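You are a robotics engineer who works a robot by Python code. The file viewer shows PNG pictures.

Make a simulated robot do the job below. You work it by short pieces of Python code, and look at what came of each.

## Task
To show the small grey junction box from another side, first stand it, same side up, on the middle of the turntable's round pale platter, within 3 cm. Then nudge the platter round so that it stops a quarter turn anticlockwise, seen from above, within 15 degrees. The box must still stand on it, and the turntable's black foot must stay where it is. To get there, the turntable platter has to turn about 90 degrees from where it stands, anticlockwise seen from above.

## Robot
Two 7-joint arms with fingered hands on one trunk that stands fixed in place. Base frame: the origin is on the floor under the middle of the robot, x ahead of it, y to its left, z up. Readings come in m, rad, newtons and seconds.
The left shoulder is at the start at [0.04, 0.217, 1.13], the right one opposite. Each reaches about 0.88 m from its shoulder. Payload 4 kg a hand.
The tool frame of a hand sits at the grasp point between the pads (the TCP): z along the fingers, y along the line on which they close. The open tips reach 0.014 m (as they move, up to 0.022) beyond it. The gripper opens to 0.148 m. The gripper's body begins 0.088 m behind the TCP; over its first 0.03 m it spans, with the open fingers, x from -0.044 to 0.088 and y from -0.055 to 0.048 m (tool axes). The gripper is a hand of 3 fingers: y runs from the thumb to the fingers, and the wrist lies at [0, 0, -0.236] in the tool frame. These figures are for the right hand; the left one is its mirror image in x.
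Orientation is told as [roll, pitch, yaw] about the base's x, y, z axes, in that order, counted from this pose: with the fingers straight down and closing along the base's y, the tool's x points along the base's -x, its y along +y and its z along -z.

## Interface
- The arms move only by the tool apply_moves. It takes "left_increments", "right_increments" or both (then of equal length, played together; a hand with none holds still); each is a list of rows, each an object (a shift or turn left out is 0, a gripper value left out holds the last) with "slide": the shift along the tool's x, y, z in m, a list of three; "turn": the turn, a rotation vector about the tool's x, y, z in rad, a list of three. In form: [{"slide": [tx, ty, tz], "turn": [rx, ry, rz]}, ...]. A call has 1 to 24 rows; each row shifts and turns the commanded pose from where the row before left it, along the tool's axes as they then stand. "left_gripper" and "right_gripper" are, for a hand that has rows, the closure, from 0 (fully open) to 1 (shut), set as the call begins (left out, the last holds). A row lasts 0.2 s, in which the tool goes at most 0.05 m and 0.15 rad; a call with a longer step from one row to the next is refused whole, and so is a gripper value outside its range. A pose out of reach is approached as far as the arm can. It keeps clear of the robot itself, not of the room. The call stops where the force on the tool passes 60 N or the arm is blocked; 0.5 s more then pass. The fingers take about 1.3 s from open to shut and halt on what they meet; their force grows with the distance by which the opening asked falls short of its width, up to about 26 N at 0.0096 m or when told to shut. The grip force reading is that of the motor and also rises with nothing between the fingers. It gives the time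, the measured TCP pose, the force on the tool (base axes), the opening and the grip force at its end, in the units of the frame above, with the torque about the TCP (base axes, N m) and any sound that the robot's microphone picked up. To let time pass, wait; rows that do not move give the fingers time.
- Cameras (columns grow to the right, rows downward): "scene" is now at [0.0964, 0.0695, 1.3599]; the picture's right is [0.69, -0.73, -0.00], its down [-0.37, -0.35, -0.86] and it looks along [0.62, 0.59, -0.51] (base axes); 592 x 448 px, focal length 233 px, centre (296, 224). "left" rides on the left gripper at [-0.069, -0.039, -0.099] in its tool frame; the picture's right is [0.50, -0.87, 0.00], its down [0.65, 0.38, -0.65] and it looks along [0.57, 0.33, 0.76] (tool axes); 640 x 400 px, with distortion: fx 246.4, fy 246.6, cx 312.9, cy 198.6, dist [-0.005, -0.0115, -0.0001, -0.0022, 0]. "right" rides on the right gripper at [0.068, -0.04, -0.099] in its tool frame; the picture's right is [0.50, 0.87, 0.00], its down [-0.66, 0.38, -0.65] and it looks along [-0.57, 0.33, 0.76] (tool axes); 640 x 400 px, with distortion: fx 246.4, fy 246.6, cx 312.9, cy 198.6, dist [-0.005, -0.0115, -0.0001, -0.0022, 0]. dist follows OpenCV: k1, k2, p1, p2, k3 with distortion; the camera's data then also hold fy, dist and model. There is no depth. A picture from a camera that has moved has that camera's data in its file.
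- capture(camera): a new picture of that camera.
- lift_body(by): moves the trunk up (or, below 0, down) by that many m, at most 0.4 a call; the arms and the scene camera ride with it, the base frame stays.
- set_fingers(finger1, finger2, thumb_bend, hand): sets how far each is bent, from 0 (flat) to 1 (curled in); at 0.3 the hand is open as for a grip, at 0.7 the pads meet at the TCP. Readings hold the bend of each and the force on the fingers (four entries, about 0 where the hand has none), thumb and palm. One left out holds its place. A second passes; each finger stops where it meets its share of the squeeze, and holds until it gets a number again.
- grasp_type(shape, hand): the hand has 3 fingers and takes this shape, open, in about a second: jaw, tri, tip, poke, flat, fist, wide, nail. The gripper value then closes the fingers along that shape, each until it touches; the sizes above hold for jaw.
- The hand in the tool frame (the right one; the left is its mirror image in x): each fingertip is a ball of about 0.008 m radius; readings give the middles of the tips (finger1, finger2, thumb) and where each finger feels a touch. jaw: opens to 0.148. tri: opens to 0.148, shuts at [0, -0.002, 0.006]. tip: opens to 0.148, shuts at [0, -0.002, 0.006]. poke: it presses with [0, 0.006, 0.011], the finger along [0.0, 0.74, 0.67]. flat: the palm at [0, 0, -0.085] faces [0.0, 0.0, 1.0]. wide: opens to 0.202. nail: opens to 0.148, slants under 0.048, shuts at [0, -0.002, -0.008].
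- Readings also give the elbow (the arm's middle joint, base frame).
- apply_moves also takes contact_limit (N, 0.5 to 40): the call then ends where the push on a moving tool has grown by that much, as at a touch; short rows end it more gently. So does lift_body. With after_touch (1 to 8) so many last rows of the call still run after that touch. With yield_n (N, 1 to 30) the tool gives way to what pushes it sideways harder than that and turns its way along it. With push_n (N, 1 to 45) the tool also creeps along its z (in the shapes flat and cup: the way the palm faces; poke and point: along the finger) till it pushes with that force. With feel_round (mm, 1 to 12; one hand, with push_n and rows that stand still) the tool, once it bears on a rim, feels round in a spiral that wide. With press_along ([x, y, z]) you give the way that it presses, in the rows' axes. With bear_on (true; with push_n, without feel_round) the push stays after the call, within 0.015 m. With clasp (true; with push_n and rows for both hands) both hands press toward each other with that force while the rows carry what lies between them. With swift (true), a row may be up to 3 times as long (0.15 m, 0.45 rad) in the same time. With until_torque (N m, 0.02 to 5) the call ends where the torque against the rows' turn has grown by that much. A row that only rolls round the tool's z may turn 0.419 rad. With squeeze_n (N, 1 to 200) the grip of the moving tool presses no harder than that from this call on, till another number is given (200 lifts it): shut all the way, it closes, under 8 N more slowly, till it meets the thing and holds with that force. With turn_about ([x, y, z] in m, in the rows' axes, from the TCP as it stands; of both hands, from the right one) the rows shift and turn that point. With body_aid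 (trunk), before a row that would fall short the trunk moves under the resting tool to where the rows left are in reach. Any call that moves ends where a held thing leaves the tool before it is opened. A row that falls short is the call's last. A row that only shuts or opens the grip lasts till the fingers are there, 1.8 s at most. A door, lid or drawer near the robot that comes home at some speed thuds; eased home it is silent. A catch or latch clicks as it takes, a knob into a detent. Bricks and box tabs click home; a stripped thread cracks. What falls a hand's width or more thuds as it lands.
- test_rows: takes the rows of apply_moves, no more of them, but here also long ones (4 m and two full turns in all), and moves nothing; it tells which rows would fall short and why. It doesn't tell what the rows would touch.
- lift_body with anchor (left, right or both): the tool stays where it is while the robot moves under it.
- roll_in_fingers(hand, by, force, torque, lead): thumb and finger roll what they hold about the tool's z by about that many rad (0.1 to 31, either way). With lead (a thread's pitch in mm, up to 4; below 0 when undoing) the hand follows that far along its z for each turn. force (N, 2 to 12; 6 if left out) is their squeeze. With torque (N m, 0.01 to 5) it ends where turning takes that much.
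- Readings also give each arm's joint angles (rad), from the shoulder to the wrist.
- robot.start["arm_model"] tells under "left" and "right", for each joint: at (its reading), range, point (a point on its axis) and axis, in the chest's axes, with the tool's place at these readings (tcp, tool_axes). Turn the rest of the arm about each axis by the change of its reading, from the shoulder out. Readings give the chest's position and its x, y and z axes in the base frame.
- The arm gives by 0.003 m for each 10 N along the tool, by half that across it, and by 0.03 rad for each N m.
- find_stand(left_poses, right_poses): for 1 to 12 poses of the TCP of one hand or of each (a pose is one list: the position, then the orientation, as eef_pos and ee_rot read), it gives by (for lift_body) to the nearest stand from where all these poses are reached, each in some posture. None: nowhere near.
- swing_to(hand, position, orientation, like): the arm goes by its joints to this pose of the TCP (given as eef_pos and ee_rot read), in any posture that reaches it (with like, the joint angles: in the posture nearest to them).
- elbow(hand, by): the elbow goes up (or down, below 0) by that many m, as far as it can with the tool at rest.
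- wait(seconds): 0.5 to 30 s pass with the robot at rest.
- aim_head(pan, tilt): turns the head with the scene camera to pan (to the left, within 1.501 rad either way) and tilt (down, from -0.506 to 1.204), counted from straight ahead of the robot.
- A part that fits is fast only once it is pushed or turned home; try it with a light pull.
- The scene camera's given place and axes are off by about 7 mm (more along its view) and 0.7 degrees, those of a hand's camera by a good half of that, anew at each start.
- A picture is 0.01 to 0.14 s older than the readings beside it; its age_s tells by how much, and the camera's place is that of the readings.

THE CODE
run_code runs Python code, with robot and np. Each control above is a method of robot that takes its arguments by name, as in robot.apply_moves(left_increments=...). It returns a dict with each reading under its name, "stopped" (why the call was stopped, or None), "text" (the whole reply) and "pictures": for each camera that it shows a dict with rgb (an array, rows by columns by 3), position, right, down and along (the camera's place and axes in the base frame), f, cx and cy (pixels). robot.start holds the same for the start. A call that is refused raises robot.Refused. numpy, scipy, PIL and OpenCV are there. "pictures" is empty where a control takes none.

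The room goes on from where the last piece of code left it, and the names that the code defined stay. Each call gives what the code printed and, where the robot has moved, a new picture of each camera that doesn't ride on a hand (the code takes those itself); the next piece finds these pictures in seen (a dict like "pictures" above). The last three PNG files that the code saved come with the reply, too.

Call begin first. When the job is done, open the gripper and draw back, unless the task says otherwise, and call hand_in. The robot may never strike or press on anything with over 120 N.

Request:
begin()

```text
The code runs in /workdir/runs/start0.
clock: 0.0
left_eef_pos: [0.1635, 0.5887, 1.0354]
left_ee_rot: [-0.001, 0.003, -0.001]
left_contact_force: [-0.3, -0.2, -0.5]
left_moment: [0.0, -0.02, -0.01]
left_finger_gap: 0.1482
left_finger_force: 0.1
left_shape: jaw
left_bend: [0.3, 0.3, 0.3]
left_finger forces: [0.1, 0.0, 0.0, 0.1, 0.0, 0.0]
left_fingertips: [[-0.0712, 0.041, 0.006], [0.071, 0.0411, 0.0057], [-0.0007, -0.0816, 0.0062]]
left_joint angles: [1.803, 0.421, 1.189, 1.963, -1.117, -2.175, -0.12]
left_elbow: [0.354, 0.3928, 1.2143]
right_eef_pos: [0.4502, 0.0433, 1.0547]
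right_ee_rot: [-0.001, 0.0, 0.002]
right_contact_force: [0.0, 0.3, -0.3]
right_moment: [-0.04, 0.01, 0.01]
right_finger_gap: 0.1479
right_finger_force: 0.1
right_shape: jaw
right_bend: [0.3, 0.3, 0.3]
right_finger forces: [0.1, 0.0, 0.1, 0.0, 0.1, 0.0]
right_fingertips: [[0.0712, 0.0416, 0.0061], [-0.0704, 0.0417, 0.0064], [-0.0004, -0.0824, 0.0053]]
right_joint angles: [1.878, 0.115, -1.466, 1.541, -1.997, 2.119, 2.307]
right_elbow: [0.3894, -0.2275, 1.2416]
trunk travel left (down, up): [-0.3, 0.206]
chest position: [0.005, 0.0017, 1.1281]
chest axes: [[1.0, 0.0004, -0.0042], [-0.0004, 1.0, -0.0019], [0.0042, 0.0019, 1.0]]
head pan, tilt: [0.757, 0.531]
at 0 s; pictures: scene
```

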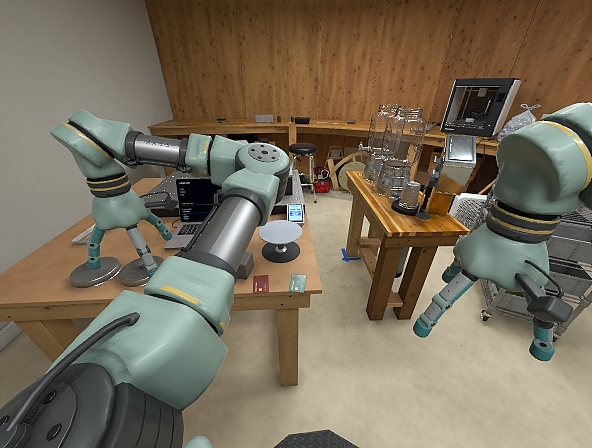

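```python
from PIL import Image
import cv2
def save(p,name,scale=1,crop=None):
    im=Image.fromarray(np.asarray(p['rgb']).astype(np.uint8))
    if crop: im=im.crop(crop)
    if scale!=1: im=im.resize((int(im.width*scale),int(im.height*scale)),Image.LANCZOS)
    im.save(name)
s=robot.start
print(s.keys())
p=s['pictures']['scene']
print({k:v for k,v in p.items() if k!='rgb'})
save(p,'a.png',4,(150,150,350,330))
l=robot.capture(camera='left'); r=robot.capture(camera='right')
print(l.keys(), l['text'])
save(l['pictures']['left'],'l.png',1.5);save(r['pictures']['right'],'r.png',1.5)
print({k:v for k,v in l['pictures']['left'].items() if k!='rgb'})
print(s['arm_model'])
```

```text
dict_keys(['stopped', 'text', 'clock', 'left_eef_pos', 'left_ee_rot', 'left_contact_force', 'left_moment', 'left_finger_gap', 'left_finger_force', 'left_shape', 'left_bend', 'left_finger forces', 'left_fingertips', 'left_joint angles', 'left_elbow', 'right_eef_pos', 'right_ee_rot', 'right_contact_force', 'right_moment', 'right_finger_gap', 'right_finger_force', 'right_shape', 'right_bend', 'right_finger forces', 'right_fingertips', 'right_joint angles', 'right_elbow', 'trunk travel left (down, up)', 'chest position', 'chest axes', 'head pan, tilt', 'pictures', 'arm_model'])
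{'position': array([0.0964, 0.0695, 1.3599]), 'right': array([ 0.6876, -0.7261, -0.0015]), 'down': array([-0.3713, -0.3498, -0.8601]), 'along': array([ 0.624 ,  0.592 , -0.5101]), 'f': 233.1, 'cx': 296.0, 'cy': 224.0, 'age_s': 0.043}
dict_keys(['stopped', 'text', 'taken', 'pictures']) taken
{'position': array([0.233 , 0.5482, 1.1346]), 'right': array([-0.501 , -0.8654,  0.0016]), 'down': array([-0.6531,  0.3793,  0.6554]), 'along': array([-0.5678,  0.3274, -0.7552]), 'f': 246.4, 'cx': 312.9, 'cy': 198.6, 'fy': 246.6, 'dist': array([-0.005 , -0.0115, -0.0001, -0.0022,  0.    ]), 'model': 'radial', 'age_s': 0.046}
{'left': {'at': [1.80345, 0.41993, 1.1877, 1.96315, -1.11684, -2.17538, -0.11973], 'range': [[-1.15192, 2.96706], [-0.40143, 2.56563], [-2.56563, 2.56563], [0.03491, 2.51327], [-2.86234, 2.86234], [-2.86234, 2.86234], [-3.00197, 3.00197]], 'point': [[0.0353, 0.1442, 0.0013], [0.0353, 0.2144, 0.0014], [0.1325, 0.259, 0.0249], [0.3458, 0.3886, 0.0882], [0.2977, 0.4653, 0.1128], [0.1541, 0.5836, 0.1454], [0.1544, 0.5838, 0.0904]], 'axis': [[0.0, -1.0, -0.0019], [-0.2346, -0.0019, 0.9721], [-0.8876, -0.4072, -0.215], [-0.0695, -0.3431, 0.9367], [0.7601, -0.6264, -0.173], [0.8566, 0.1011, 0.506], [-0.0065, -0.003, 1.0]], 'slides': [False, False, False, False, False, False, False], 'tcp': [0.1556, 0.5843, -0.0902], 'tool_axes': [[-1.0, 0.001, -0.0065], [0.001, 1.0, 0.003], [0.0065, 0.003, -1.0]]}, 'right': {'at': [1.87815, 0.11467, -1.46608, 1.5413, -1.99701, 2.11953, 2.30733], 'range': [[-1.15192, 2.96706], [-0.40143, 2.56563], [-2.56563, 2.56563], [0.03491, 2.51327], [-2.86234, 2.86234], [-2.86234, 2.86234], [-3.00197, 3.00197]], 'point': [[0.0353, -0.1486, 0.0007], [0.0353, -0.2187, 0.0006], [0.1389, -0.2313, 0.0339], [0.3829, -0.231, 0.1158], [0.4205, -0.1479, 0.1377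], [0.4402, 0.0379, 0.1651], [0.4406, 0.0381, 0.1101]], 'axis': [[0.0, -1.0, -0.0019], [0.3066, 0.0018, -0.9519], [0.9456, -0.115, 0.3043], [-0.3163, -0.1056, 0.9428], [0.1042, 0.9839, 0.1451], [-0.5782, 0.6436, -0.5015], [0.0064, 0.0036, -1.0]], 'slides': [False, False, False, False, False, False, False], 'tcp': [0.4417, 0.0388, -0.0705], 'tool_axes': [[-1.0, 0.0005, -0.0064], [0.0005, 1.0, 0.0036], [0.0064, 0.0036, -1.0]]}}
at 0 s; pictures: a.png, l.png, r.png
```

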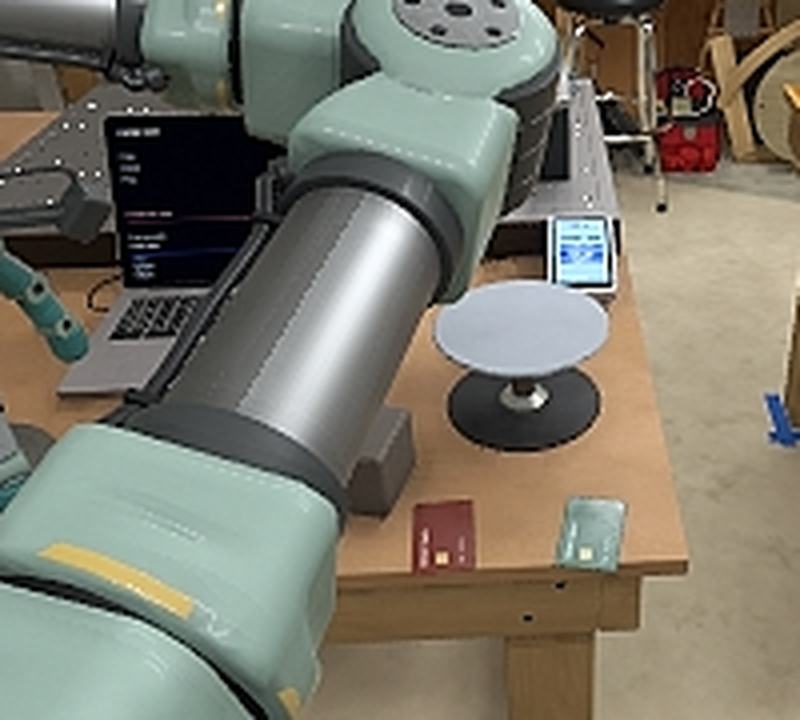

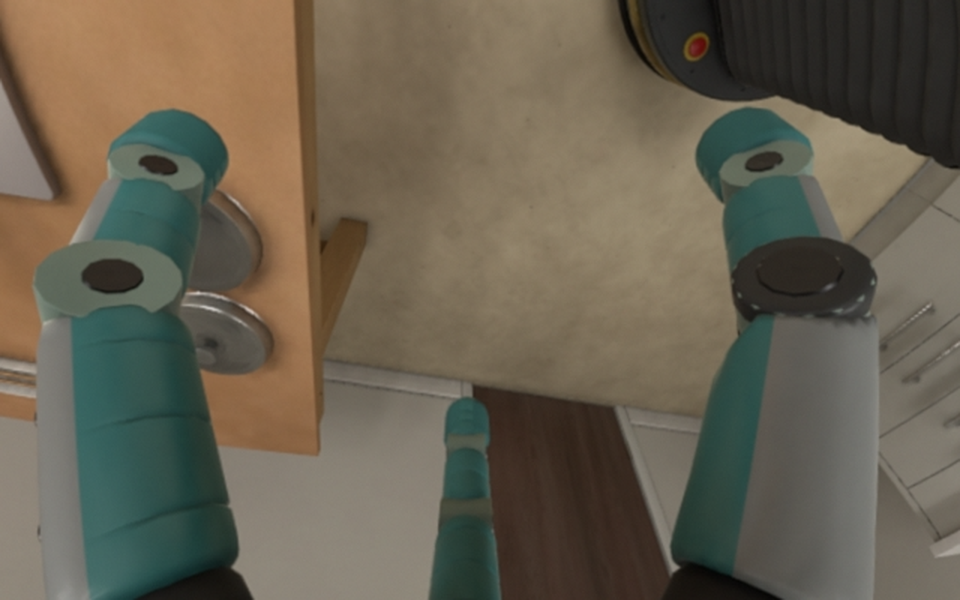

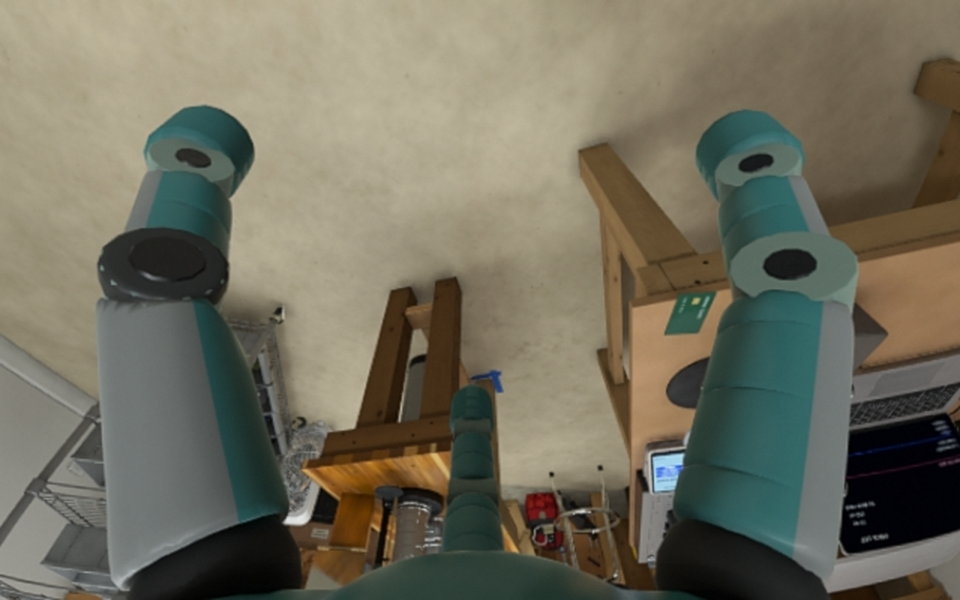

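```python
from scipy.spatial.transform import Rotation as Rot
np.set_printoptions(precision=4,suppress=True)
def ray(p,u,v):
    if 'dist' in p:
        K=np.array([[p['f'],0,p['cx']],[0,p['fy'],p['cy']],[0,0,1]])
        x,y=cv2.undistortPoints(np.array([[[u,v]]],float),K,np.array(p['dist']))[0,0]
    else: x=(u-p['cx'])/p['f'];y=(v-p['cy'])/p['f']
    d=np.array(p['along'])+x*np.array(p['right'])+y*np.array(p['down'])
    return np.array(p['position']),d/np.linalg.norm(d)
def proj(p,X):
    X=np.atleast_2d(X)-p['position']
    c=np.stack([X@p['right'],X@p['down'],X@p['along']],1)
    if 'dist' in p:
        K=np.array([[p['f'],0,p['cx']],[0,p['fy'],p['cy']],[0,0,1]])
        return cv2.projectPoints(c,np.zeros(3),np.zeros(3),K,np.array(p['dist']))[0][:,0]
    return np.stack([c[:,0]/c[:,2]*p['f']+p['cx'],c[:,1]/c[:,2]*p['f']+p['cy']],1)
def onz(p,u,v,z):
    o,d=ray(p,u,v);return o+d*(z-o[2])/d[2]
def tri(*obs):
    A=np.zeros((3,3));b=np.zeros(3);R=[]
    for p,u,v in obs:
        o,d=ray(p,u,v);M=np.eye(3)-np.outer(d,d);A+=M;b+=M@o;R.append((o,M))
    X=np.linalg.solve(A,b)
    return X,[round(float(np.linalg.norm(M@(X-o))),4) for o,M in R]
S0=s['pictures']['scene'];L0=l['pictures']['left'];R0=r['pictures']['right']
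print(tri((S0,150+592/4,150+535/4),(R0,690/1.5,313/1.5)))
print(tri((S0,150+688/4,150+560/4),(R0,633/1.5,299/1.5)))
for z in (0.75,0.8):
  for n,(u,v) in dict(foot=(523,408),boxb=(385,517),card=(445,535),corner=(688,560),edge=(340,578),phone=(582,300)).items():
    print(z,n,onz(S0,150+u/4,150+v/4,z))
```

```text
(array([0.5448, 0.4857, 0.7451]), [0.0015, 0.0015])
(array([0.576 , 0.4006, 0.741 ]), [0.0085, 0.0085])
0.75 foot [0.6278 0.6637 0.75  ]
0.75 boxb [0.4291 0.637  0.75  ]
0.75 card [0.4524 0.5794 0.75  ]
0.75 corner [0.5783 0.4028 0.75  ]
0.75 edge [0.3592 0.6052 0.75  ]
0.75 phone [0.8335 0.7723 0.75  ]
0.8 foot [0.5843 0.6149 0.8   ]
0.8 boxb [0.4018 0.5905 0.8   ]
0.8 card [0.4232 0.5376 0.8   ]
0.8 corner [0.5388 0.3755 0.8   ]
0.8 edge [0.3377 0.5613 0.8   ]
0.8 phone [0.7731 0.7147 0.8   ]
at 0 s; pictures: none, as the robot has not moved
```

```python
def show(r,h='left'):
    print('stopped:',r['stopped'],'t',r.get('clock'))
    for k in ['eef_pos','ee_rot','contact_force','moment','finger_gap','finger_force','finger forces','joint angles','elbow']:
        print(' ',k,r.get(h+'_'+k))
r=robot.elbow(hand='left',by=-0.2); print(r['text'])
r=robot.aim_head(pan=0.9,tilt=0.65); 
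```

```text
clock: 1.5
left_eef_pos: [0.1639, 0.5878, 1.0356]
left_ee_rot: [-0.003, 0.004, -0.001]
left_contact_force: [-0.4, 0.0, -0.6]
left_moment: [-0.01, 0.02, -0.03]
left_finger_gap: 0.1482
left_finger_force: 0.1
left_shape: jaw
left_bend: [0.3, 0.3, 0.3]
left_finger forces: [0.0, 0.0, 0.1, 0.1, 0.0, 0.0]
left_fingertips: [[-0.0712, 0.041, 0.006], [0.071, 0.0411, 0.0057], [-0.0007, -0.0816, 0.0062]]
left_joint angles: [1.529, 0.525, 1.079, 1.974, -0.476, -2.838, 0.311]
left_elbow: [0.342, 0.4221, 1.1389]
left hand out of reach, approached as far as the arm can: row 1
right_eef_pos: [0.4502, 0.043, 1.0543]
right_ee_rot: [-0.002, 0.002, 0.002]
right_contact_force: [-0.9, 0.4, -0.3]
right_moment: [0.01, -0.02, -0.01]
right_finger_gap: 0.1479
right_finger_force: 0.1
right_shape: jaw
right_bend: [0.3, 0.3, 0.3]
right_finger forces: [0.0, 0.0, 0.0, 0.0, 0.0, 0.0]
right_fingertips: [[0.0712, 0.0416, 0.0061], [-0.0704, 0.0417, 0.0064], [-0.0004, -0.0824, 0.0053]]
right_joint angles: [1.862, 0.117, -1.47, 1.553, -2.004, 2.11, 2.32]
right_elbow: [0.3889, -0.2301, 1.2475]
trunk travel left (down, up): [-0.3, 0.206]
chest position: [0.004, 0.0025, 1.1369]
chest axes: [[1.0, 0.0, -0.0042], [0.0, 1.0, -0.0021], [0.0042, 0.0021, 1.0]]
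head pan, tilt: [0.757, 0.531]
at 3 s; pictures: scene
```

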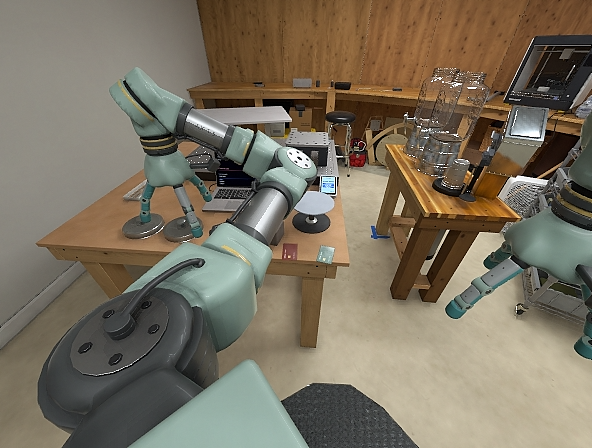

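```python
from scipy.optimize import least_squares
AM=s['arm_model']
R0t=np.diag([-1.,1.,-1.])
def rpy2R(e): return Rot.from_euler('xyz',e).as_matrix()@R0t
def R2rpy(R): return Rot.from_matrix(R@R0t.T).as_euler('xyz')
def fk(q,h='left',st=None,allp=False):
    st=st or cur
    m=AM[h];R=np.eye(3);t=np.zeros(3);pts=[]
    for i in range(7):
        a=np.array(m['axis'][i]);a=a/np.linalg.norm(a);p=np.array(m['point'][i])
        pts.append(R@p+t)
        Ri=Rot.from_rotvec(a*(q[i]-m['at'][i])).as_matrix()
        t=t+R@(p-Ri@p);R=R@Ri
    C=np.array(st['chest axes']).T;c=np.array(st['chest position'])
    P=C@(R@np.array(m['tcp'])+t)+c; RR=C@R@np.array(m['tool_axes']).T
    if allp: return P,RR,np.array([C@x+c for x in pts])
    return P,RR
cur=r
P,RR,pts=fk(r['left_joint angles'],allp=True);print(P,R2rpy(RR),pts)
def ik_all(P,R,h='left',n=30,seed=0):
    rg=np.array(AM[h]['range']);rng=np.random.default_rng(seed);out=[]
    for k in range(n):
        q0=rng.uniform(rg[:,0],rg[:,1])
        def f(q):
            p,r_=fk(q,h);return np.r_[p-P,0.3*Rot.from_matrix(r_@R.T).as_rotvec()]
        o=least_squares(f,q0,bounds=(rg[:,0]+.05,rg[:,1]-.05),max_nfev=60)
        if o.cost<1e-6: out.append(o.x)
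    return out
def mkR(az,tilt,roll=0):
    # z points to azimuth az, tilted 'tilt' from straight down; roll 0: y (thumb->fingers) horizontal, to the left
    return Rot.from_euler('z',az,degrees=True).as_matrix()@Rot.from_euler('y',-tilt,degrees=True).as_matrix()@R0t@Rot.from_euler('z',roll,degrees=True).as_matrix()
print(mkR(45,45))
import time
t=time.time()
for q in ik_all(np.array([0.63,0.665,0.92]),mkR(40,45),n=12):
    print(q,fk(q,allp=True)[2][3])
print(time.time()-t)
```

```text
[0.1598 0.5864 1.0373] [-0.0006 -0.0007 -0.0017] [[0.0392 0.1467 1.1378]
 [0.0392 0.2169 1.1377]
 [0.1339 0.2718 1.1337]
 [0.3423 0.4229 1.1392]
 [0.2968 0.4908 1.1853]
 [0.1596 0.5866 1.2729]
 [0.1596 0.5866 1.2179]]
[[-0.5    -0.7071  0.5   ]
 [-0.5     0.7071  0.5   ]
 [-0.7071  0.     -0.7071]]
Traceback (most recent call last):
  File "code4", line 36, in <module>
    for q in ik_all(np.array([0.63,0.665,0.92]),mkR(40,45),n=12):
             ~~~~~~^^^^^^^^^^^^^^^^^^^^^^^^^^^^^^^^^^^^^^^^^^^^^
  File "code4", line 27, in ik_all
    o=least_squares(f,q0,bounds=(rg[:,0]+.05,rg[:,1]-.05),max_nfev=60)
ValueError: Initial guess is outside of provided bounds
at 3 s; pictures: none, as the robot has not moved
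```

```python
def ik_all(P,R,h='left',n=30,seed=0):
    rg=np.array(AM[h]['range']);rng=np.random.default_rng(seed);out=[]
    for k in range(n):
        q0=rng.uniform(rg[:,0]+.1,rg[:,1]-.1)
        def f(q):
            p,r_=fk(q,h);return np.r_[p-P,0.3*Rot.from_matrix(r_@R.T).as_rotvec()]
        o=least_squares(f,q0,bounds=(rg[:,0]+.05,rg[:,1]-.05),max_nfev=60)
        if o.cost<1e-6: out.append(o.x)
    return out
t=time.time()
for roll in (0,180,90,-90):
  print(roll)
  for q in ik_all(np.array([0.63,0.665,0.92]),mkR(40,45,roll),n=8):
    print(q,fk(q,allp=True)[2][3])
print(time.time()-t)
```

```text
0
[ 0.9445  0.9632 -0.54    1.1287  0.9818 -1.4035  2.609 ] [0.2335 0.5079 1.0289]
[ 1.6514  0.1806  1.9057  1.1281 -0.9558 -0.8077  0.8467] [0.393  0.3104 1.1563]
[ 1.0939  1.0539 -0.8967  1.1275 -2.7662  1.2843 -1.1556] [0.2263 0.5228 1.0621]
[ 1.1477  1.0726 -1.0049  1.1275 -2.7155  1.2494 -1.1093] [0.2253 0.5256 1.0715]
180
[-1.0687  2.4375 -0.0483  1.1272 -1.5223  0.254   2.7942] [0.2968 0.4545 1.245 ]
[ 1.0569  1.0375 -0.8173  1.1273 -2.8056  1.3104  1.9498] [0.2274 0.5202 1.055 ]
[ 0.8486  0.755  -0.0484  1.1283  0.7472 -1.5553 -0.7442] [0.2594 0.4661 0.9837]
90
[ 1.9422  0.388   2.5051  1.1277 -1.5615 -0.2873 -1.0291] [0.3567 0.3716 1.2354]
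[-1.0681  2.3962  0.0301  1.1271 -1.6235  0.3157 -1.9191] [0.2894 0.464  1.241 ]
[ 1.8882  1.0263 -2.374   1.1274 -2.1443  0.7697 -2.1899] [0.2427 0.5185 1.1817]
-90
[ 1.4657  0.1486  1.5789  1.1282 -0.6731 -1.0589  2.655 ] [0.3939 0.3007 1.1   ]
[ 1.0692  1.0435 -0.8446  1.1276 -2.7919  1.3014  0.3919] [0.227  0.5212 1.0575]
[ 1.1291  1.0666 -0.9683  1.1276 -2.7324  1.2612  0.4462] [0.2256 0.5247 1.0684]
7.915613651275635
at 3 s; pictures: none, as the robot has not moved
```

```python
def pose(h='left',st=None):
    st=st or cur
    return np.array(st[h+'_eef_pos']),rpy2R(st[h+'_ee_rot'])
def rows_path(P0,R0,way,step=0.035,astep=0.11):
    rows=[]
    for P1,R1 in way:
        P1=np.array(P1,float)
        rv=Rot.from_matrix(R0.T@R1).as_rotvec()
        n=max(1,int(np.ceil(max(np.linalg.norm(P1-P0)/step,np.linalg.norm(rv)/astep)-1e-9)))
        Rk=R0.copy();dR=Rot.from_rotvec(rv/n).as_matrix()
        for k in range(n):
            rows.append({'slide':[float(x) for x in Rk.T@(P1-P0)/n],'turn':[float(x) for x in rv/n]});Rk=Rk@dR
        P0,R0=P1,R1
    return rows
def test(way,h='left',**k):
    rows=rows_path(*pose(h),way,**k)
    r=robot.test_rows(**{h+'_increments':rows});print(len(rows),r['text']);return r
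def go(way,h='left',step=0.035,astep=0.11,quiet=False,**kw):
    global cur
    rows=rows_path(*pose(h),way,step,astep)
    for i in range(0,len(rows),24):
        r=robot.apply_moves(**{h+'_increments':rows[i:i+24]},**kw);cur=r
        ex=[x for x in r['text'].split('\n') if not x.startswith(('left_','right_','chest','head pan','trunk travel','clock'))]
        if ex: print(ex)
        if r['stopped']: break
    if not quiet: show(r,h)
    return r
def cap(c): return robot.capture(camera=c)['pictures'][c]
test([([0.36,0.52,1.06],mkR(45,50,0))])
test([([0.36,0.52,1.06],mkR(45,30,0))])
```

```text
11 every row is in reach
left fingertips at the last pose, as now bent (base frame): [[0.366, 0.583, 1.111], [0.301, 0.519, 1.002], [0.42, 0.464, 1.056]]
9 every row is in reach
left fingertips at the last pose, as now bent (base frame): [[0.376, 0.594, 1.091], [0.289, 0.507, 1.019], [0.419, 0.463, 1.055]]
at 3 s; pictures: scene
```

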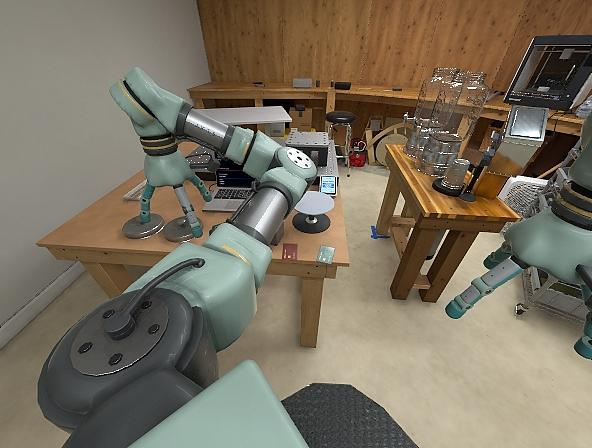

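```python
r=go([([0.42,0.58,1.06],mkR(45,50,0))])
L1=cap('left');save(L1,'l.png',2)
```

```text
["left joints allow a turn about the tool's z of: [5.061, -5.061]"]
stopped: None t 5.5
  eef_pos [0.4196, 0.5808, 1.0594]
  ee_rot [0.005, -0.872, 0.781]
  contact_force [0.1, -0.2, -0.4]
  moment [0.02, -0.02, 0.01]
  finger_gap 0.1482
  finger_force 0.0
  finger forces [0.0, 0.1, 0.0, 0.0, 0.0, 0.0]
  joint angles [1.592, -0.105, 1.278, 2.217, -0.319, -1.881, 0.909]
  elbow [0.4067, 0.2053, 1.1448]
at 5 s; pictures: scene, l.png
```

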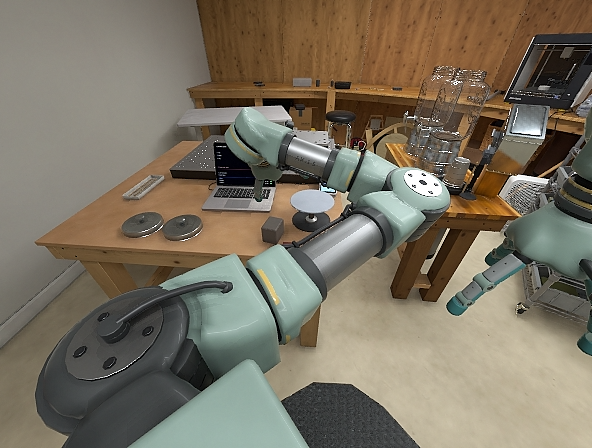

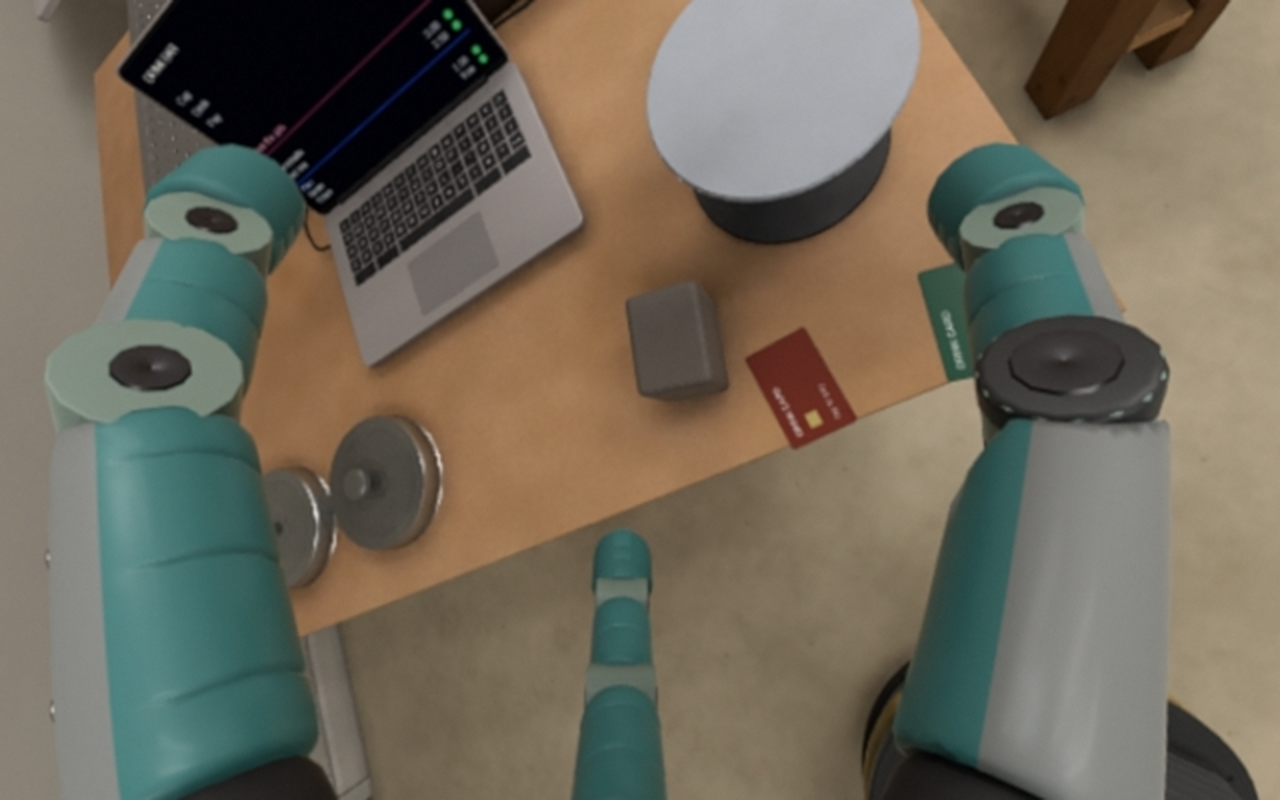

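```python
S1=seen['scene']
save(S1,'a.png',8,(245,175,355,255))
save(L1,'b.png',8,(295,120,395,220))
r=go([([0.54,0.62,1.06],mkR(45,62,0))])
L2=cap('left');save(L2,'l.png',2)
```

```text
["left joints allow a turn about the tool's z of: [6.283, -4.363]"]
stopped: None t 7.8
  eef_pos [0.54, 0.6185, 1.0607]
  ee_rot [-0.004, -1.083, 0.79]
  contact_force [0.2, 0.3, -0.2]
  moment [-0.02, 0.01, 0.0]
  finger_gap 0.1482
  finger_force 0.0
  finger forces [0.1, 0.0, 0.0, 0.0, 0.0, 0.0]
  joint angles [1.431, -0.108, 1.26, 1.887, -0.223, -1.464, 1.026]
  elbow [0.4058, 0.2052, 1.0884]
at 8 s; pictures: scene, a.png, b.png, l.png
```

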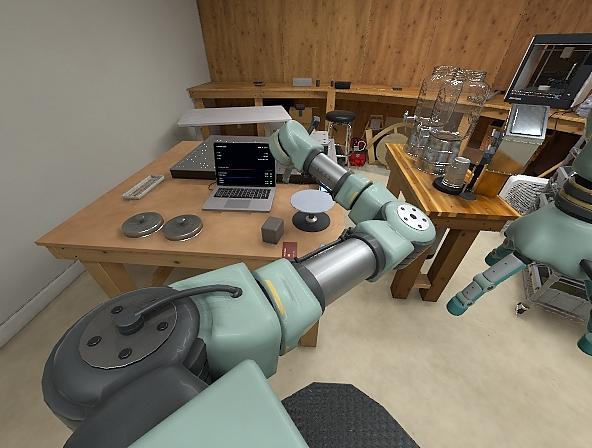

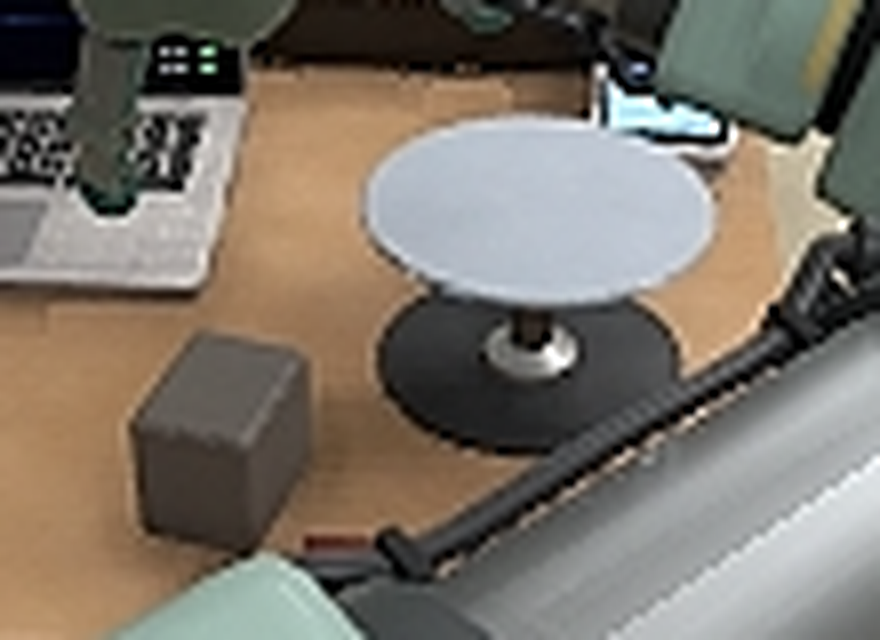

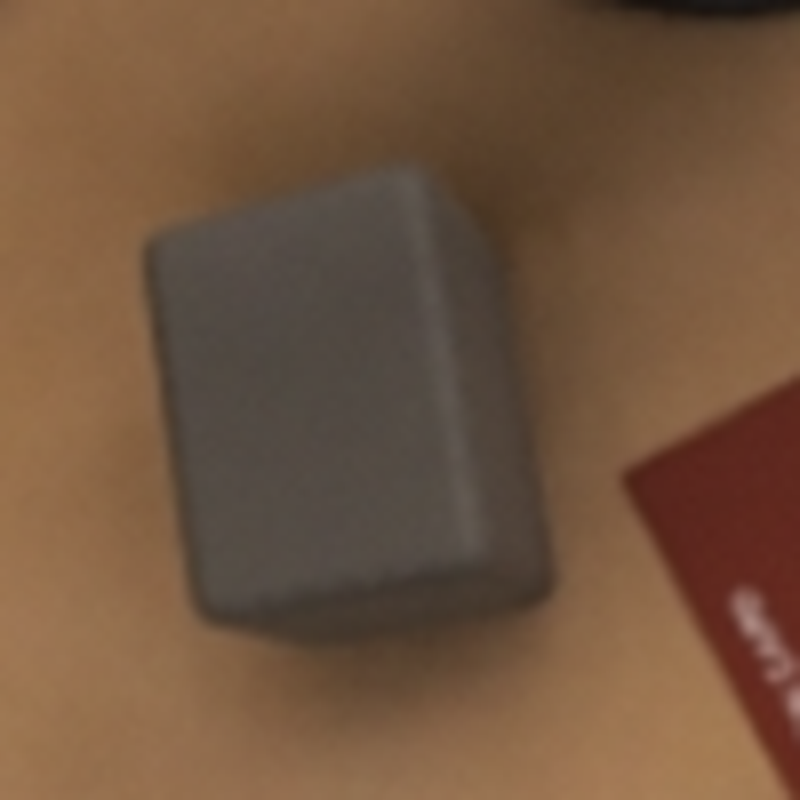

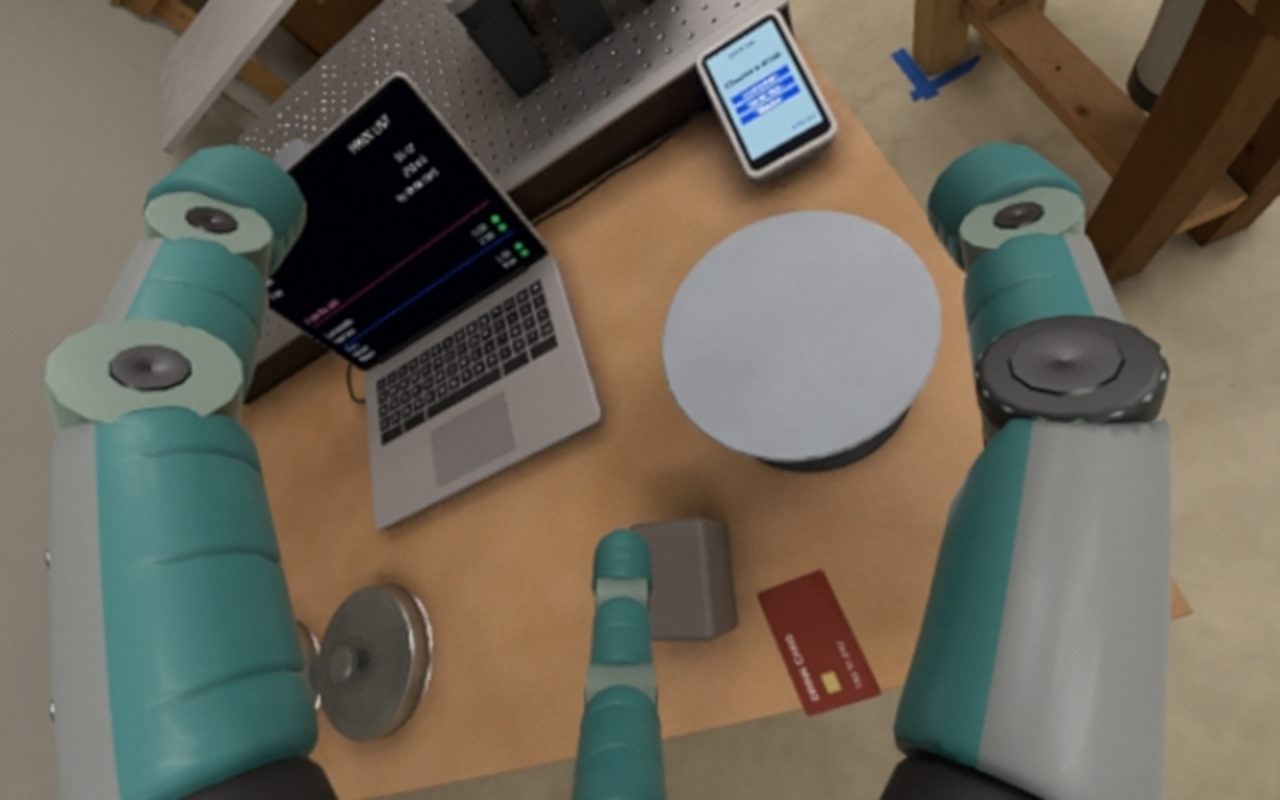

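```python
S2=seen['scene']
from scipy import ndimage as ndi
def platter_contour(p,seed,thr=0.0):
    a=np.asarray(p['rgb']).astype(np.float32)
    a=cv2.resize(a,None,fx=4,fy=4,interpolation=cv2.INTER_CUBIC)
    ref=a[int(seed[1]*4)-8:int(seed[1]*4)+8,int(seed[0]*4)-8:int(seed[0]*4)+8].mean((0,1))
    m=(a[...,2]>ref[2]*0.68)&(a[...,2]>a[...,0]-thr)
    lab,n=ndi.label(m);m=ndi.binary_fill_holes(lab==lab[int(seed[1]*4),int(seed[0]*4)])
    c=max(cv2.findContours(m.astype(np.uint8),cv2.RETR_EXTERNAL,cv2.CHAIN_APPROX_NONE)[0],key=len)[:,0]
    c=(c+0.5)/4-0.5
    return c[(c[:,1]>2)&(c[:,1]<a.shape[0]/4-3)&(c[:,0]>2)&(c[:,0]<a.shape[1]/4-3)][::8]
def onz_many(p,uv,z): return np.array([onz(p,u,v,z) for u,v in uv])
def rays(p,uv): return np.array([ray(p,u,v)[1] for u,v in uv])
cs=[(L1,platter_contour(L1,(390,50),20)),(L2,platter_contour(L2,(400,165),20)),(S1,platter_contour(S1,(312,202),20))]
def fitcirc(cs,x0=(0.63,0.665,0.83,0.08)):
    D=[(p['position'],rays(p,c)) for p,c in cs]
    def f(x):
        out=[]
        for o,d in D:
            X=o+d*((x[2]-o[2])/d[:,2])[:,None];out.append(np.hypot(X[:,0]-x[0],X[:,1]-x[1])-x[3])
        return np.concatenate(out)
    o=least_squares(f,x0,loss='soft_l1',f_scale=0.001);return o.x,np.std(o.fun)
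print(fitcirc(cs[:2]),fitcirc(cs))
# card corners
for a,b in [((746,357),(758,594)),((803,328),(822,570)),((857,418),(880,692)),((795,448),(808,715))]:
    print('card',tri((L1,a[0]/2-.25,a[1]/2-.25),(L2,b[0]/2-.25,b[1]/2-.25)))
print('laptop',tri((L1,583/2,222/2),(L2,602/2,418/2)),tri((L1,370/2,367/2),(L2,380/2,528/2)))
def b1(u,v): return (L1,295+u/8-.5,120+v/8-.5)
def s1(u,v): return (S1,245+u/8-.5,175+v/8-.5)
for n,a,b in [('farL',(143,238),(200,330)),('farR',(420,158),(305,348)),('nearR',(482,560),(245,443)),('nearL',(197,620),(130,425)),('botNR',(555,598),(245,553))]:
    print(n,tri(b1(*a),s1(*b)))
print(tri(b1(420,158),(L2,706/2,517/2)),tri(b1(482,560),(L2,714/2,639/2)),tri(b1(555,598),(L2,737/2,624/2)))
save(L2,'b.png',8,(295,240,395,340))
```

```text
(array([0.6318, 0.6517, 0.866 , 0.085 ]), np.float64(0.0004939413078485811)) (array([0.6318, 0.6518, 0.8659, 0.0852]), np.float64(0.006342401997798628))
card (array([0.4622, 0.612 , 0.7751]), [0.0008, 0.0008])
card (array([0.4999, 0.5807, 0.7684]), [0.0009, 0.0009])
card (array([0.4491, 0.5184, 0.7737]), [0.0005, 0.0005])
card (array([0.4104, 0.5497, 0.7747]), [0.0004, 0.0004])
laptop (array([0.5263, 0.8032, 0.7767]), [0.0011, 0.0011]) (array([0.3017, 1.0043, 0.7727]), [0.0004, 0.0004])
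farL (array([0.4627, 0.7117, 0.8262]), [0.0054, 0.0054])
farR (array([0.4916, 0.6627, 0.8313]), [0.0066, 0.0066])
nearR (array([0.4287, 0.6223, 0.8302]), [0.0057, 0.0057])
nearL (array([0.3981, 0.671 , 0.8243]), [0.0055, 0.0055])
botNR (array([0.4269, 0.6227, 0.7654]), [0.0077, 0.0077])
(array([0.4974, 0.6569, 0.8302]), [0.0021, 0.0021]) (array([0.4334, 0.6153, 0.8366]), [0.0016, 0.0016]) (array([0.4331, 0.617 , 0.7664]), [0.0006, 0.0006])
at 8 s; pictures: b.png
```

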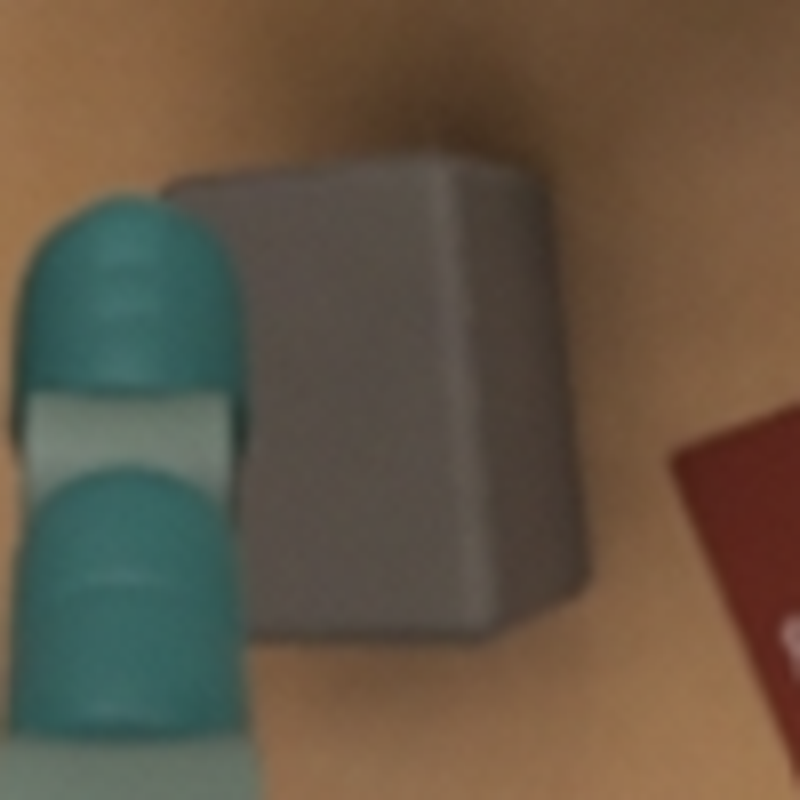

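```python
V=[(L1,None),(L2,None)]
for b in (0.4,0.45,0.5,0.55,0.6,0.3):
    r=robot.set_fingers(finger1=b,finger2=b,thumb_bend=b,hand='left');cur=r
    print(b,r['left_bend'],r['left_fingertips'],r['left_finger_gap'])
    if b==0.5: save(cap('left'),'a.png',1.5)
r=go([([0.60,0.50,1.02],mkR(65,62,0))])
L3=cap('left');save(L3,'l.png',2)
r=go([([0.46,0.70,1.02],mkR(25,55,0))])
L4=cap('left');save(L4,'b.png',2)
```

```text
0.4 [0.4, 0.4, 0.37] [[-0.0551, 0.0325, 0.0069], [0.0552, 0.0321, 0.0056], [0.0, -0.0675, 0.0065]] 0.098
0.45 [0.45, 0.45, 0.43] [[-0.0472, 0.0272, 0.0061], [0.0472, 0.0273, 0.0061], [-0.0002, -0.0555, 0.0061]] 0.0797
0.5 [0.5, 0.5, 0.51] [[-0.0387, 0.0229, 0.0064], [0.039, 0.0232, 0.006], [-0.0003, -0.0451, 0.0063]] 0.0634
0.55 [0.55, 0.55, 0.55] [[-0.0321, 0.0182, 0.0062], [0.0318, 0.0175, 0.0062], [-0.0002, -0.0356, 0.0066]] 0.0474
0.6 [0.6, 0.6, 0.61] [[-0.0231, 0.0133, 0.006], [0.0226, 0.0134, 0.0051], [0.0002, -0.0263, 0.0055]] 0.0303
0.3 [0.33, 0.33, 0.33] [[-0.0663, 0.0371, 0.0077], [0.0666, 0.0379, 0.0069], [0.0005, -0.0762, 0.0069]] 0.1185
["left joints allow a turn about the tool's z of: [6.283, -0.873]"]
stopped: None t 16.7
  eef_pos [0.598, 0.4997, 1.0194]
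  ee_rot [-0.009, -1.08, 1.142]
  contact_force [-0.4, 1.1, 1.3]
  moment [0.01, -0.02, 0.0]
  finger_gap 0.1271
  finger_force 0.0
  finger forces [0.0, 0.0, 0.0, 0.0, 0.1, 0.0]
  joint angles [0.951, -0.129, 0.475, 1.7, -0.538, -1.653, 2.297]
  elbow [0.3513, 0.1839, 0.9387]
["left joints allow a turn about the tool's z of: [5.236, -4.538]"]
stopped: None t 18.7
  eef_pos [0.4614, 0.7008, 1.0228]
  ee_rot [0.007, -0.964, 0.431]
  contact_force [1.5, 0.0, -0.3]
  moment [-0.01, 0.0, -0.04]
  finger_gap 0.1271
  finger_force 0.1
  finger forces [0.0, 0.0, 0.1, 0.0, 0.1, 0.0]
  joint angles [1.18, 0.403, 1.169, 1.733, 0.661, -2.356, 1.391]
  elbow [0.3444, 0.3863, 1.0132]
at 19 s; pictures: scene, a.png, l.png, b.png
```

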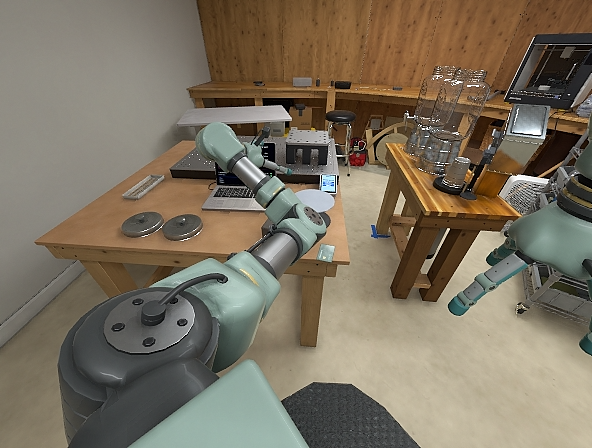

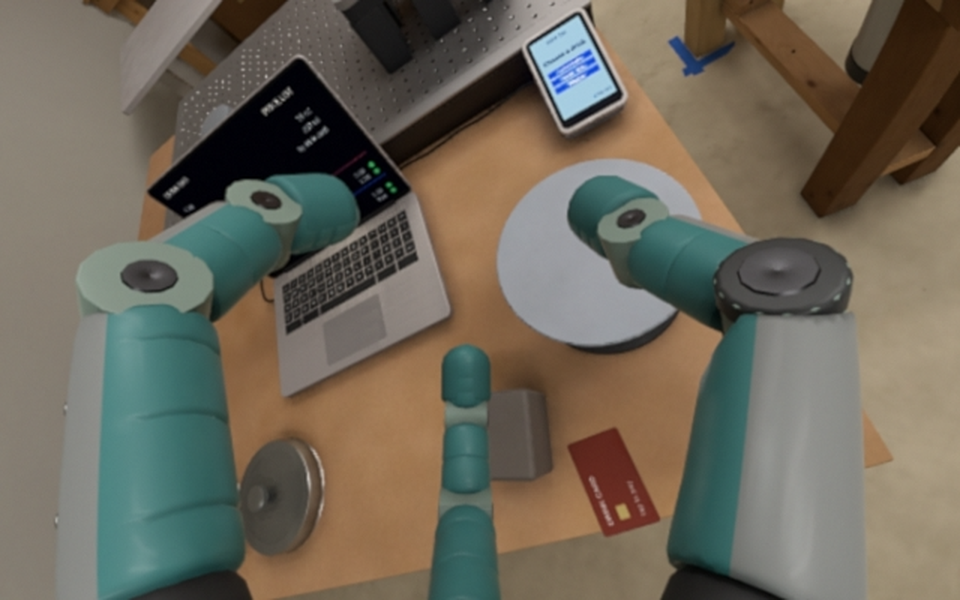

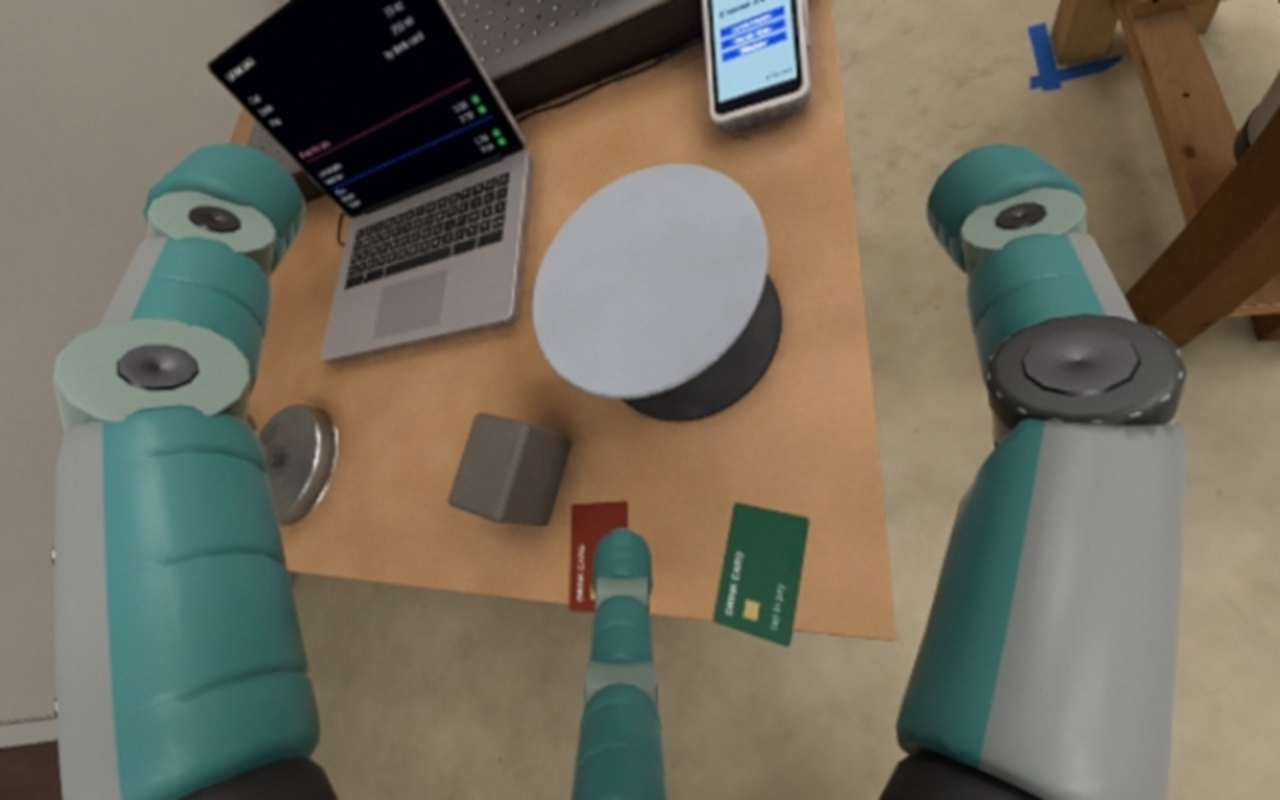

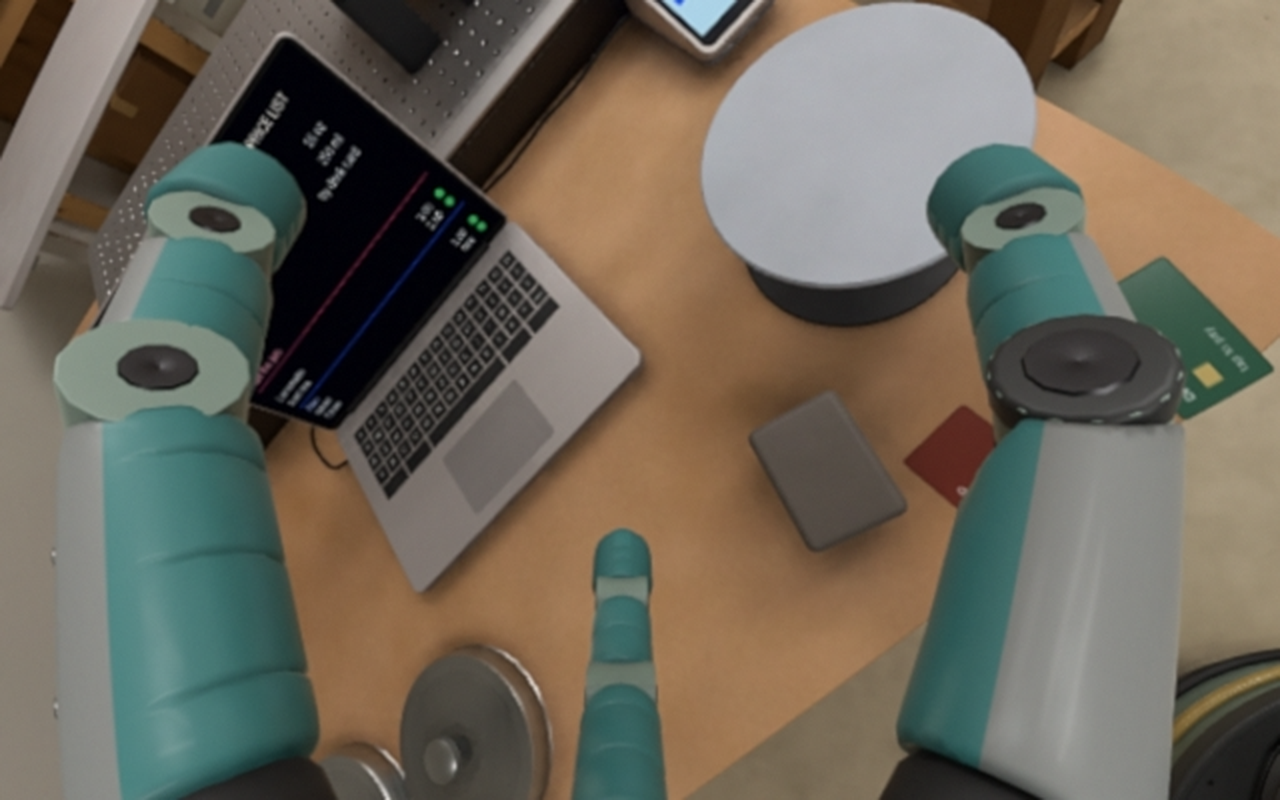

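```python
views=[L1,L2,L3,L4]
O={'A':{0:(746,357),1:(758,594),2:(572,504),3:(904,461)},'B':{0:(803,328),1:(822,570),2:(627,501),3:(963,405)},
'C':{0:(857,418),1:(880,692)},'D':{0:(795,448),1:(808,715),2:(570,610)},
'GA':{0:(918,272),2:(735,503)},'GB':{2:(809,518),3:(1164,257)},'GC':{2:(789,645),3:(1273,369)},'GD':{0:(950,381),2:(714,621),3:(1186,419)},
'LR':{0:(584,222),1:(603,418),2:(515,319),3:(644,358)},'LL':{0:(370,367),1:(380,528),2:(323,361),3:(421,592)},'TC':{1:(1193,613),2:(896,640)},
'SR':{1:(399,72),3:(285,32)},'SL':{0:(118,72),2:(208,66)},
'bFL':{0:(626,299),2:(477,412),3:(749,437)},'bFR':{0:(695,280),1:(699,518),2:(531,423),3:(832,390)},'bNR':{0:(711,380),1:(713,639),2:(502,523),3:(908,510)},'bNL':{0:(639,395),2:(448,503),3:(815,552)},'bbNR':{0:(729,389),1:(738,625),2:(547,526)},'bbFR':{1:(726,521),2:(572,438)}}
names=list(O)
def adj(p,m,d=np.zeros(6)):
    R=np.stack([p['right'],p['down'],p['along']],1)
    R2=R@Rot.from_rotvec(m[3:]+d[3:]).as_matrix()
    q=dict(p);q['position']=p['position']+R@(m[:3]+d[:3]);q['right'],q['down'],q['along']=R2.T;return q
X0=np.array([tri(*[(views[i],u/2-.5,v/2-.5) for i,(u,v) in O[n].items()])[0] for n in names])
pc=[platter_contour(L1,(390,50),20),platter_contour(L2,(400,165),20),platter_contour(L3,(325,140),20),platter_contour(L4,(420,70),20)]
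pc[3]=pc[3][~((pc[3][:,0]>455)&(pc[3][:,1]>65))]
pc=[c[::4] for c in pc]
def unpack(x): return x[:6],x[6:30].reshape(4,6),x[30:34],x[34:].reshape(-1,3)
def f(x):
    m,d,c,X=unpack(x);vs=[adj(v,m,d[i]) for i,v in enumerate(views)];out=[]
    for i,v in enumerate(vs):
        ids=[k for k,n in enumerate(names) if i in O[n]]
        uv=np.array([O[names[k]][i] for k in ids])/2-.5
        w=np.array([1.2 if names[k][0] in 'bLS' else 0.5 for k in ids])[:,None]
        out.append(((proj(v,X[ids])-uv)/w).ravel())
        dd=rc[i]@np.stack([v['right'],v['down'],v['along']])
        Y=v['position']+dd*((c[2]-v['position'][2])/dd[:,2])[:,None]
        out.append((np.hypot(Y[:,0]-c[0],Y[:,1]-c[1])-c[3])/0.0015)
    out+= [m[:3]/0.003,m[3:]/0.005,(d[:,:3]/0.001).ravel(),(d[:,3:]/0.003).ravel()]
    zs=X[[names.index(n) for n in ['A','B','C','D','GA','GB','GC','GD','TC']],2];out.append((zs-zs.mean())/0.0007)
    return np.concatenate(out)
rc=[rays(v,c)@np.stack([v['right'],v['down'],v['along']],1) for v,c in zip(views,pc)]
o=least_squares(f,np.r_[np.zeros(30),0.632,0.652,0.86,0.087,X0.ravel()],loss='soft_l1',x_scale=0.01)
mL,dL,cP,X=unpack(o.x);print(o.cost,len(o.fun),mL,dL,cP,sep='\n')
PT=dict(zip(names,X))
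for n in names: print(n,PT[n])
D=lambda a,b:np.linalg.norm(PT[a]-PT[b])
print(D('A','B'),D('B','C'),D('GA','GB'),D('GB','GC'),'box',D('bFL','bFR'),D('bNL','bNR'),D('bFR','bNR'),D('bFL','bNL'))
```

```text
15.32328957688067
311
[ 0.0009 -0.0017  0.0019  0.003   0.0019 -0.0003]
[[-0.0001  0.0015 -0.0004 -0.0018 -0.0001  0.001 ]
 [ 0.0001 -0.0002  0.001  -0.0001 -0.     -0.0011]
 [-0.0006 -0.0007 -0.0009  0.0016  0.0003  0.0012]
 [ 0.0006 -0.0002  0.0006  0.0013  0.0004 -0.0012]]
[0.638  0.655  0.856  0.0874]
A [0.4641 0.6156 0.7594]
B [0.5033 0.5826 0.759 ]
C [0.4508 0.5186 0.7593]
D [0.4108 0.551  0.7594]
GA [0.5686 0.5211 0.7594]
GB [0.5984 0.4782 0.7592]
GC [0.5304 0.4303 0.7592]
GD [0.5002 0.4721 0.7593]
LR [0.5313 0.8098 0.7646]
LL [0.3027 1.0122 0.7657]
TC [0.5833 0.3938 0.7591]
SR [0.7181 1.0229 0.9692]
SL [0.4924 1.2228 0.9677]
bFL [0.4677 0.7067 0.8248]
bFR [0.4991 0.6608 0.8224]
bNR [0.4339 0.6184 0.8214]
bNL [0.4041 0.6646 0.8254]
bbNR [0.4352 0.6181 0.7609]
bbFR [0.5013 0.6602 0.7634]
0.051273844999681704 0.08275483861614118 0.05226611321817198 0.08317490567453933 box 0.0556782000658597 0.055115310834987385 0.07777573144815376 0.07630160501566595
at 19 s; pictures: none, as the robot has not moved
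```

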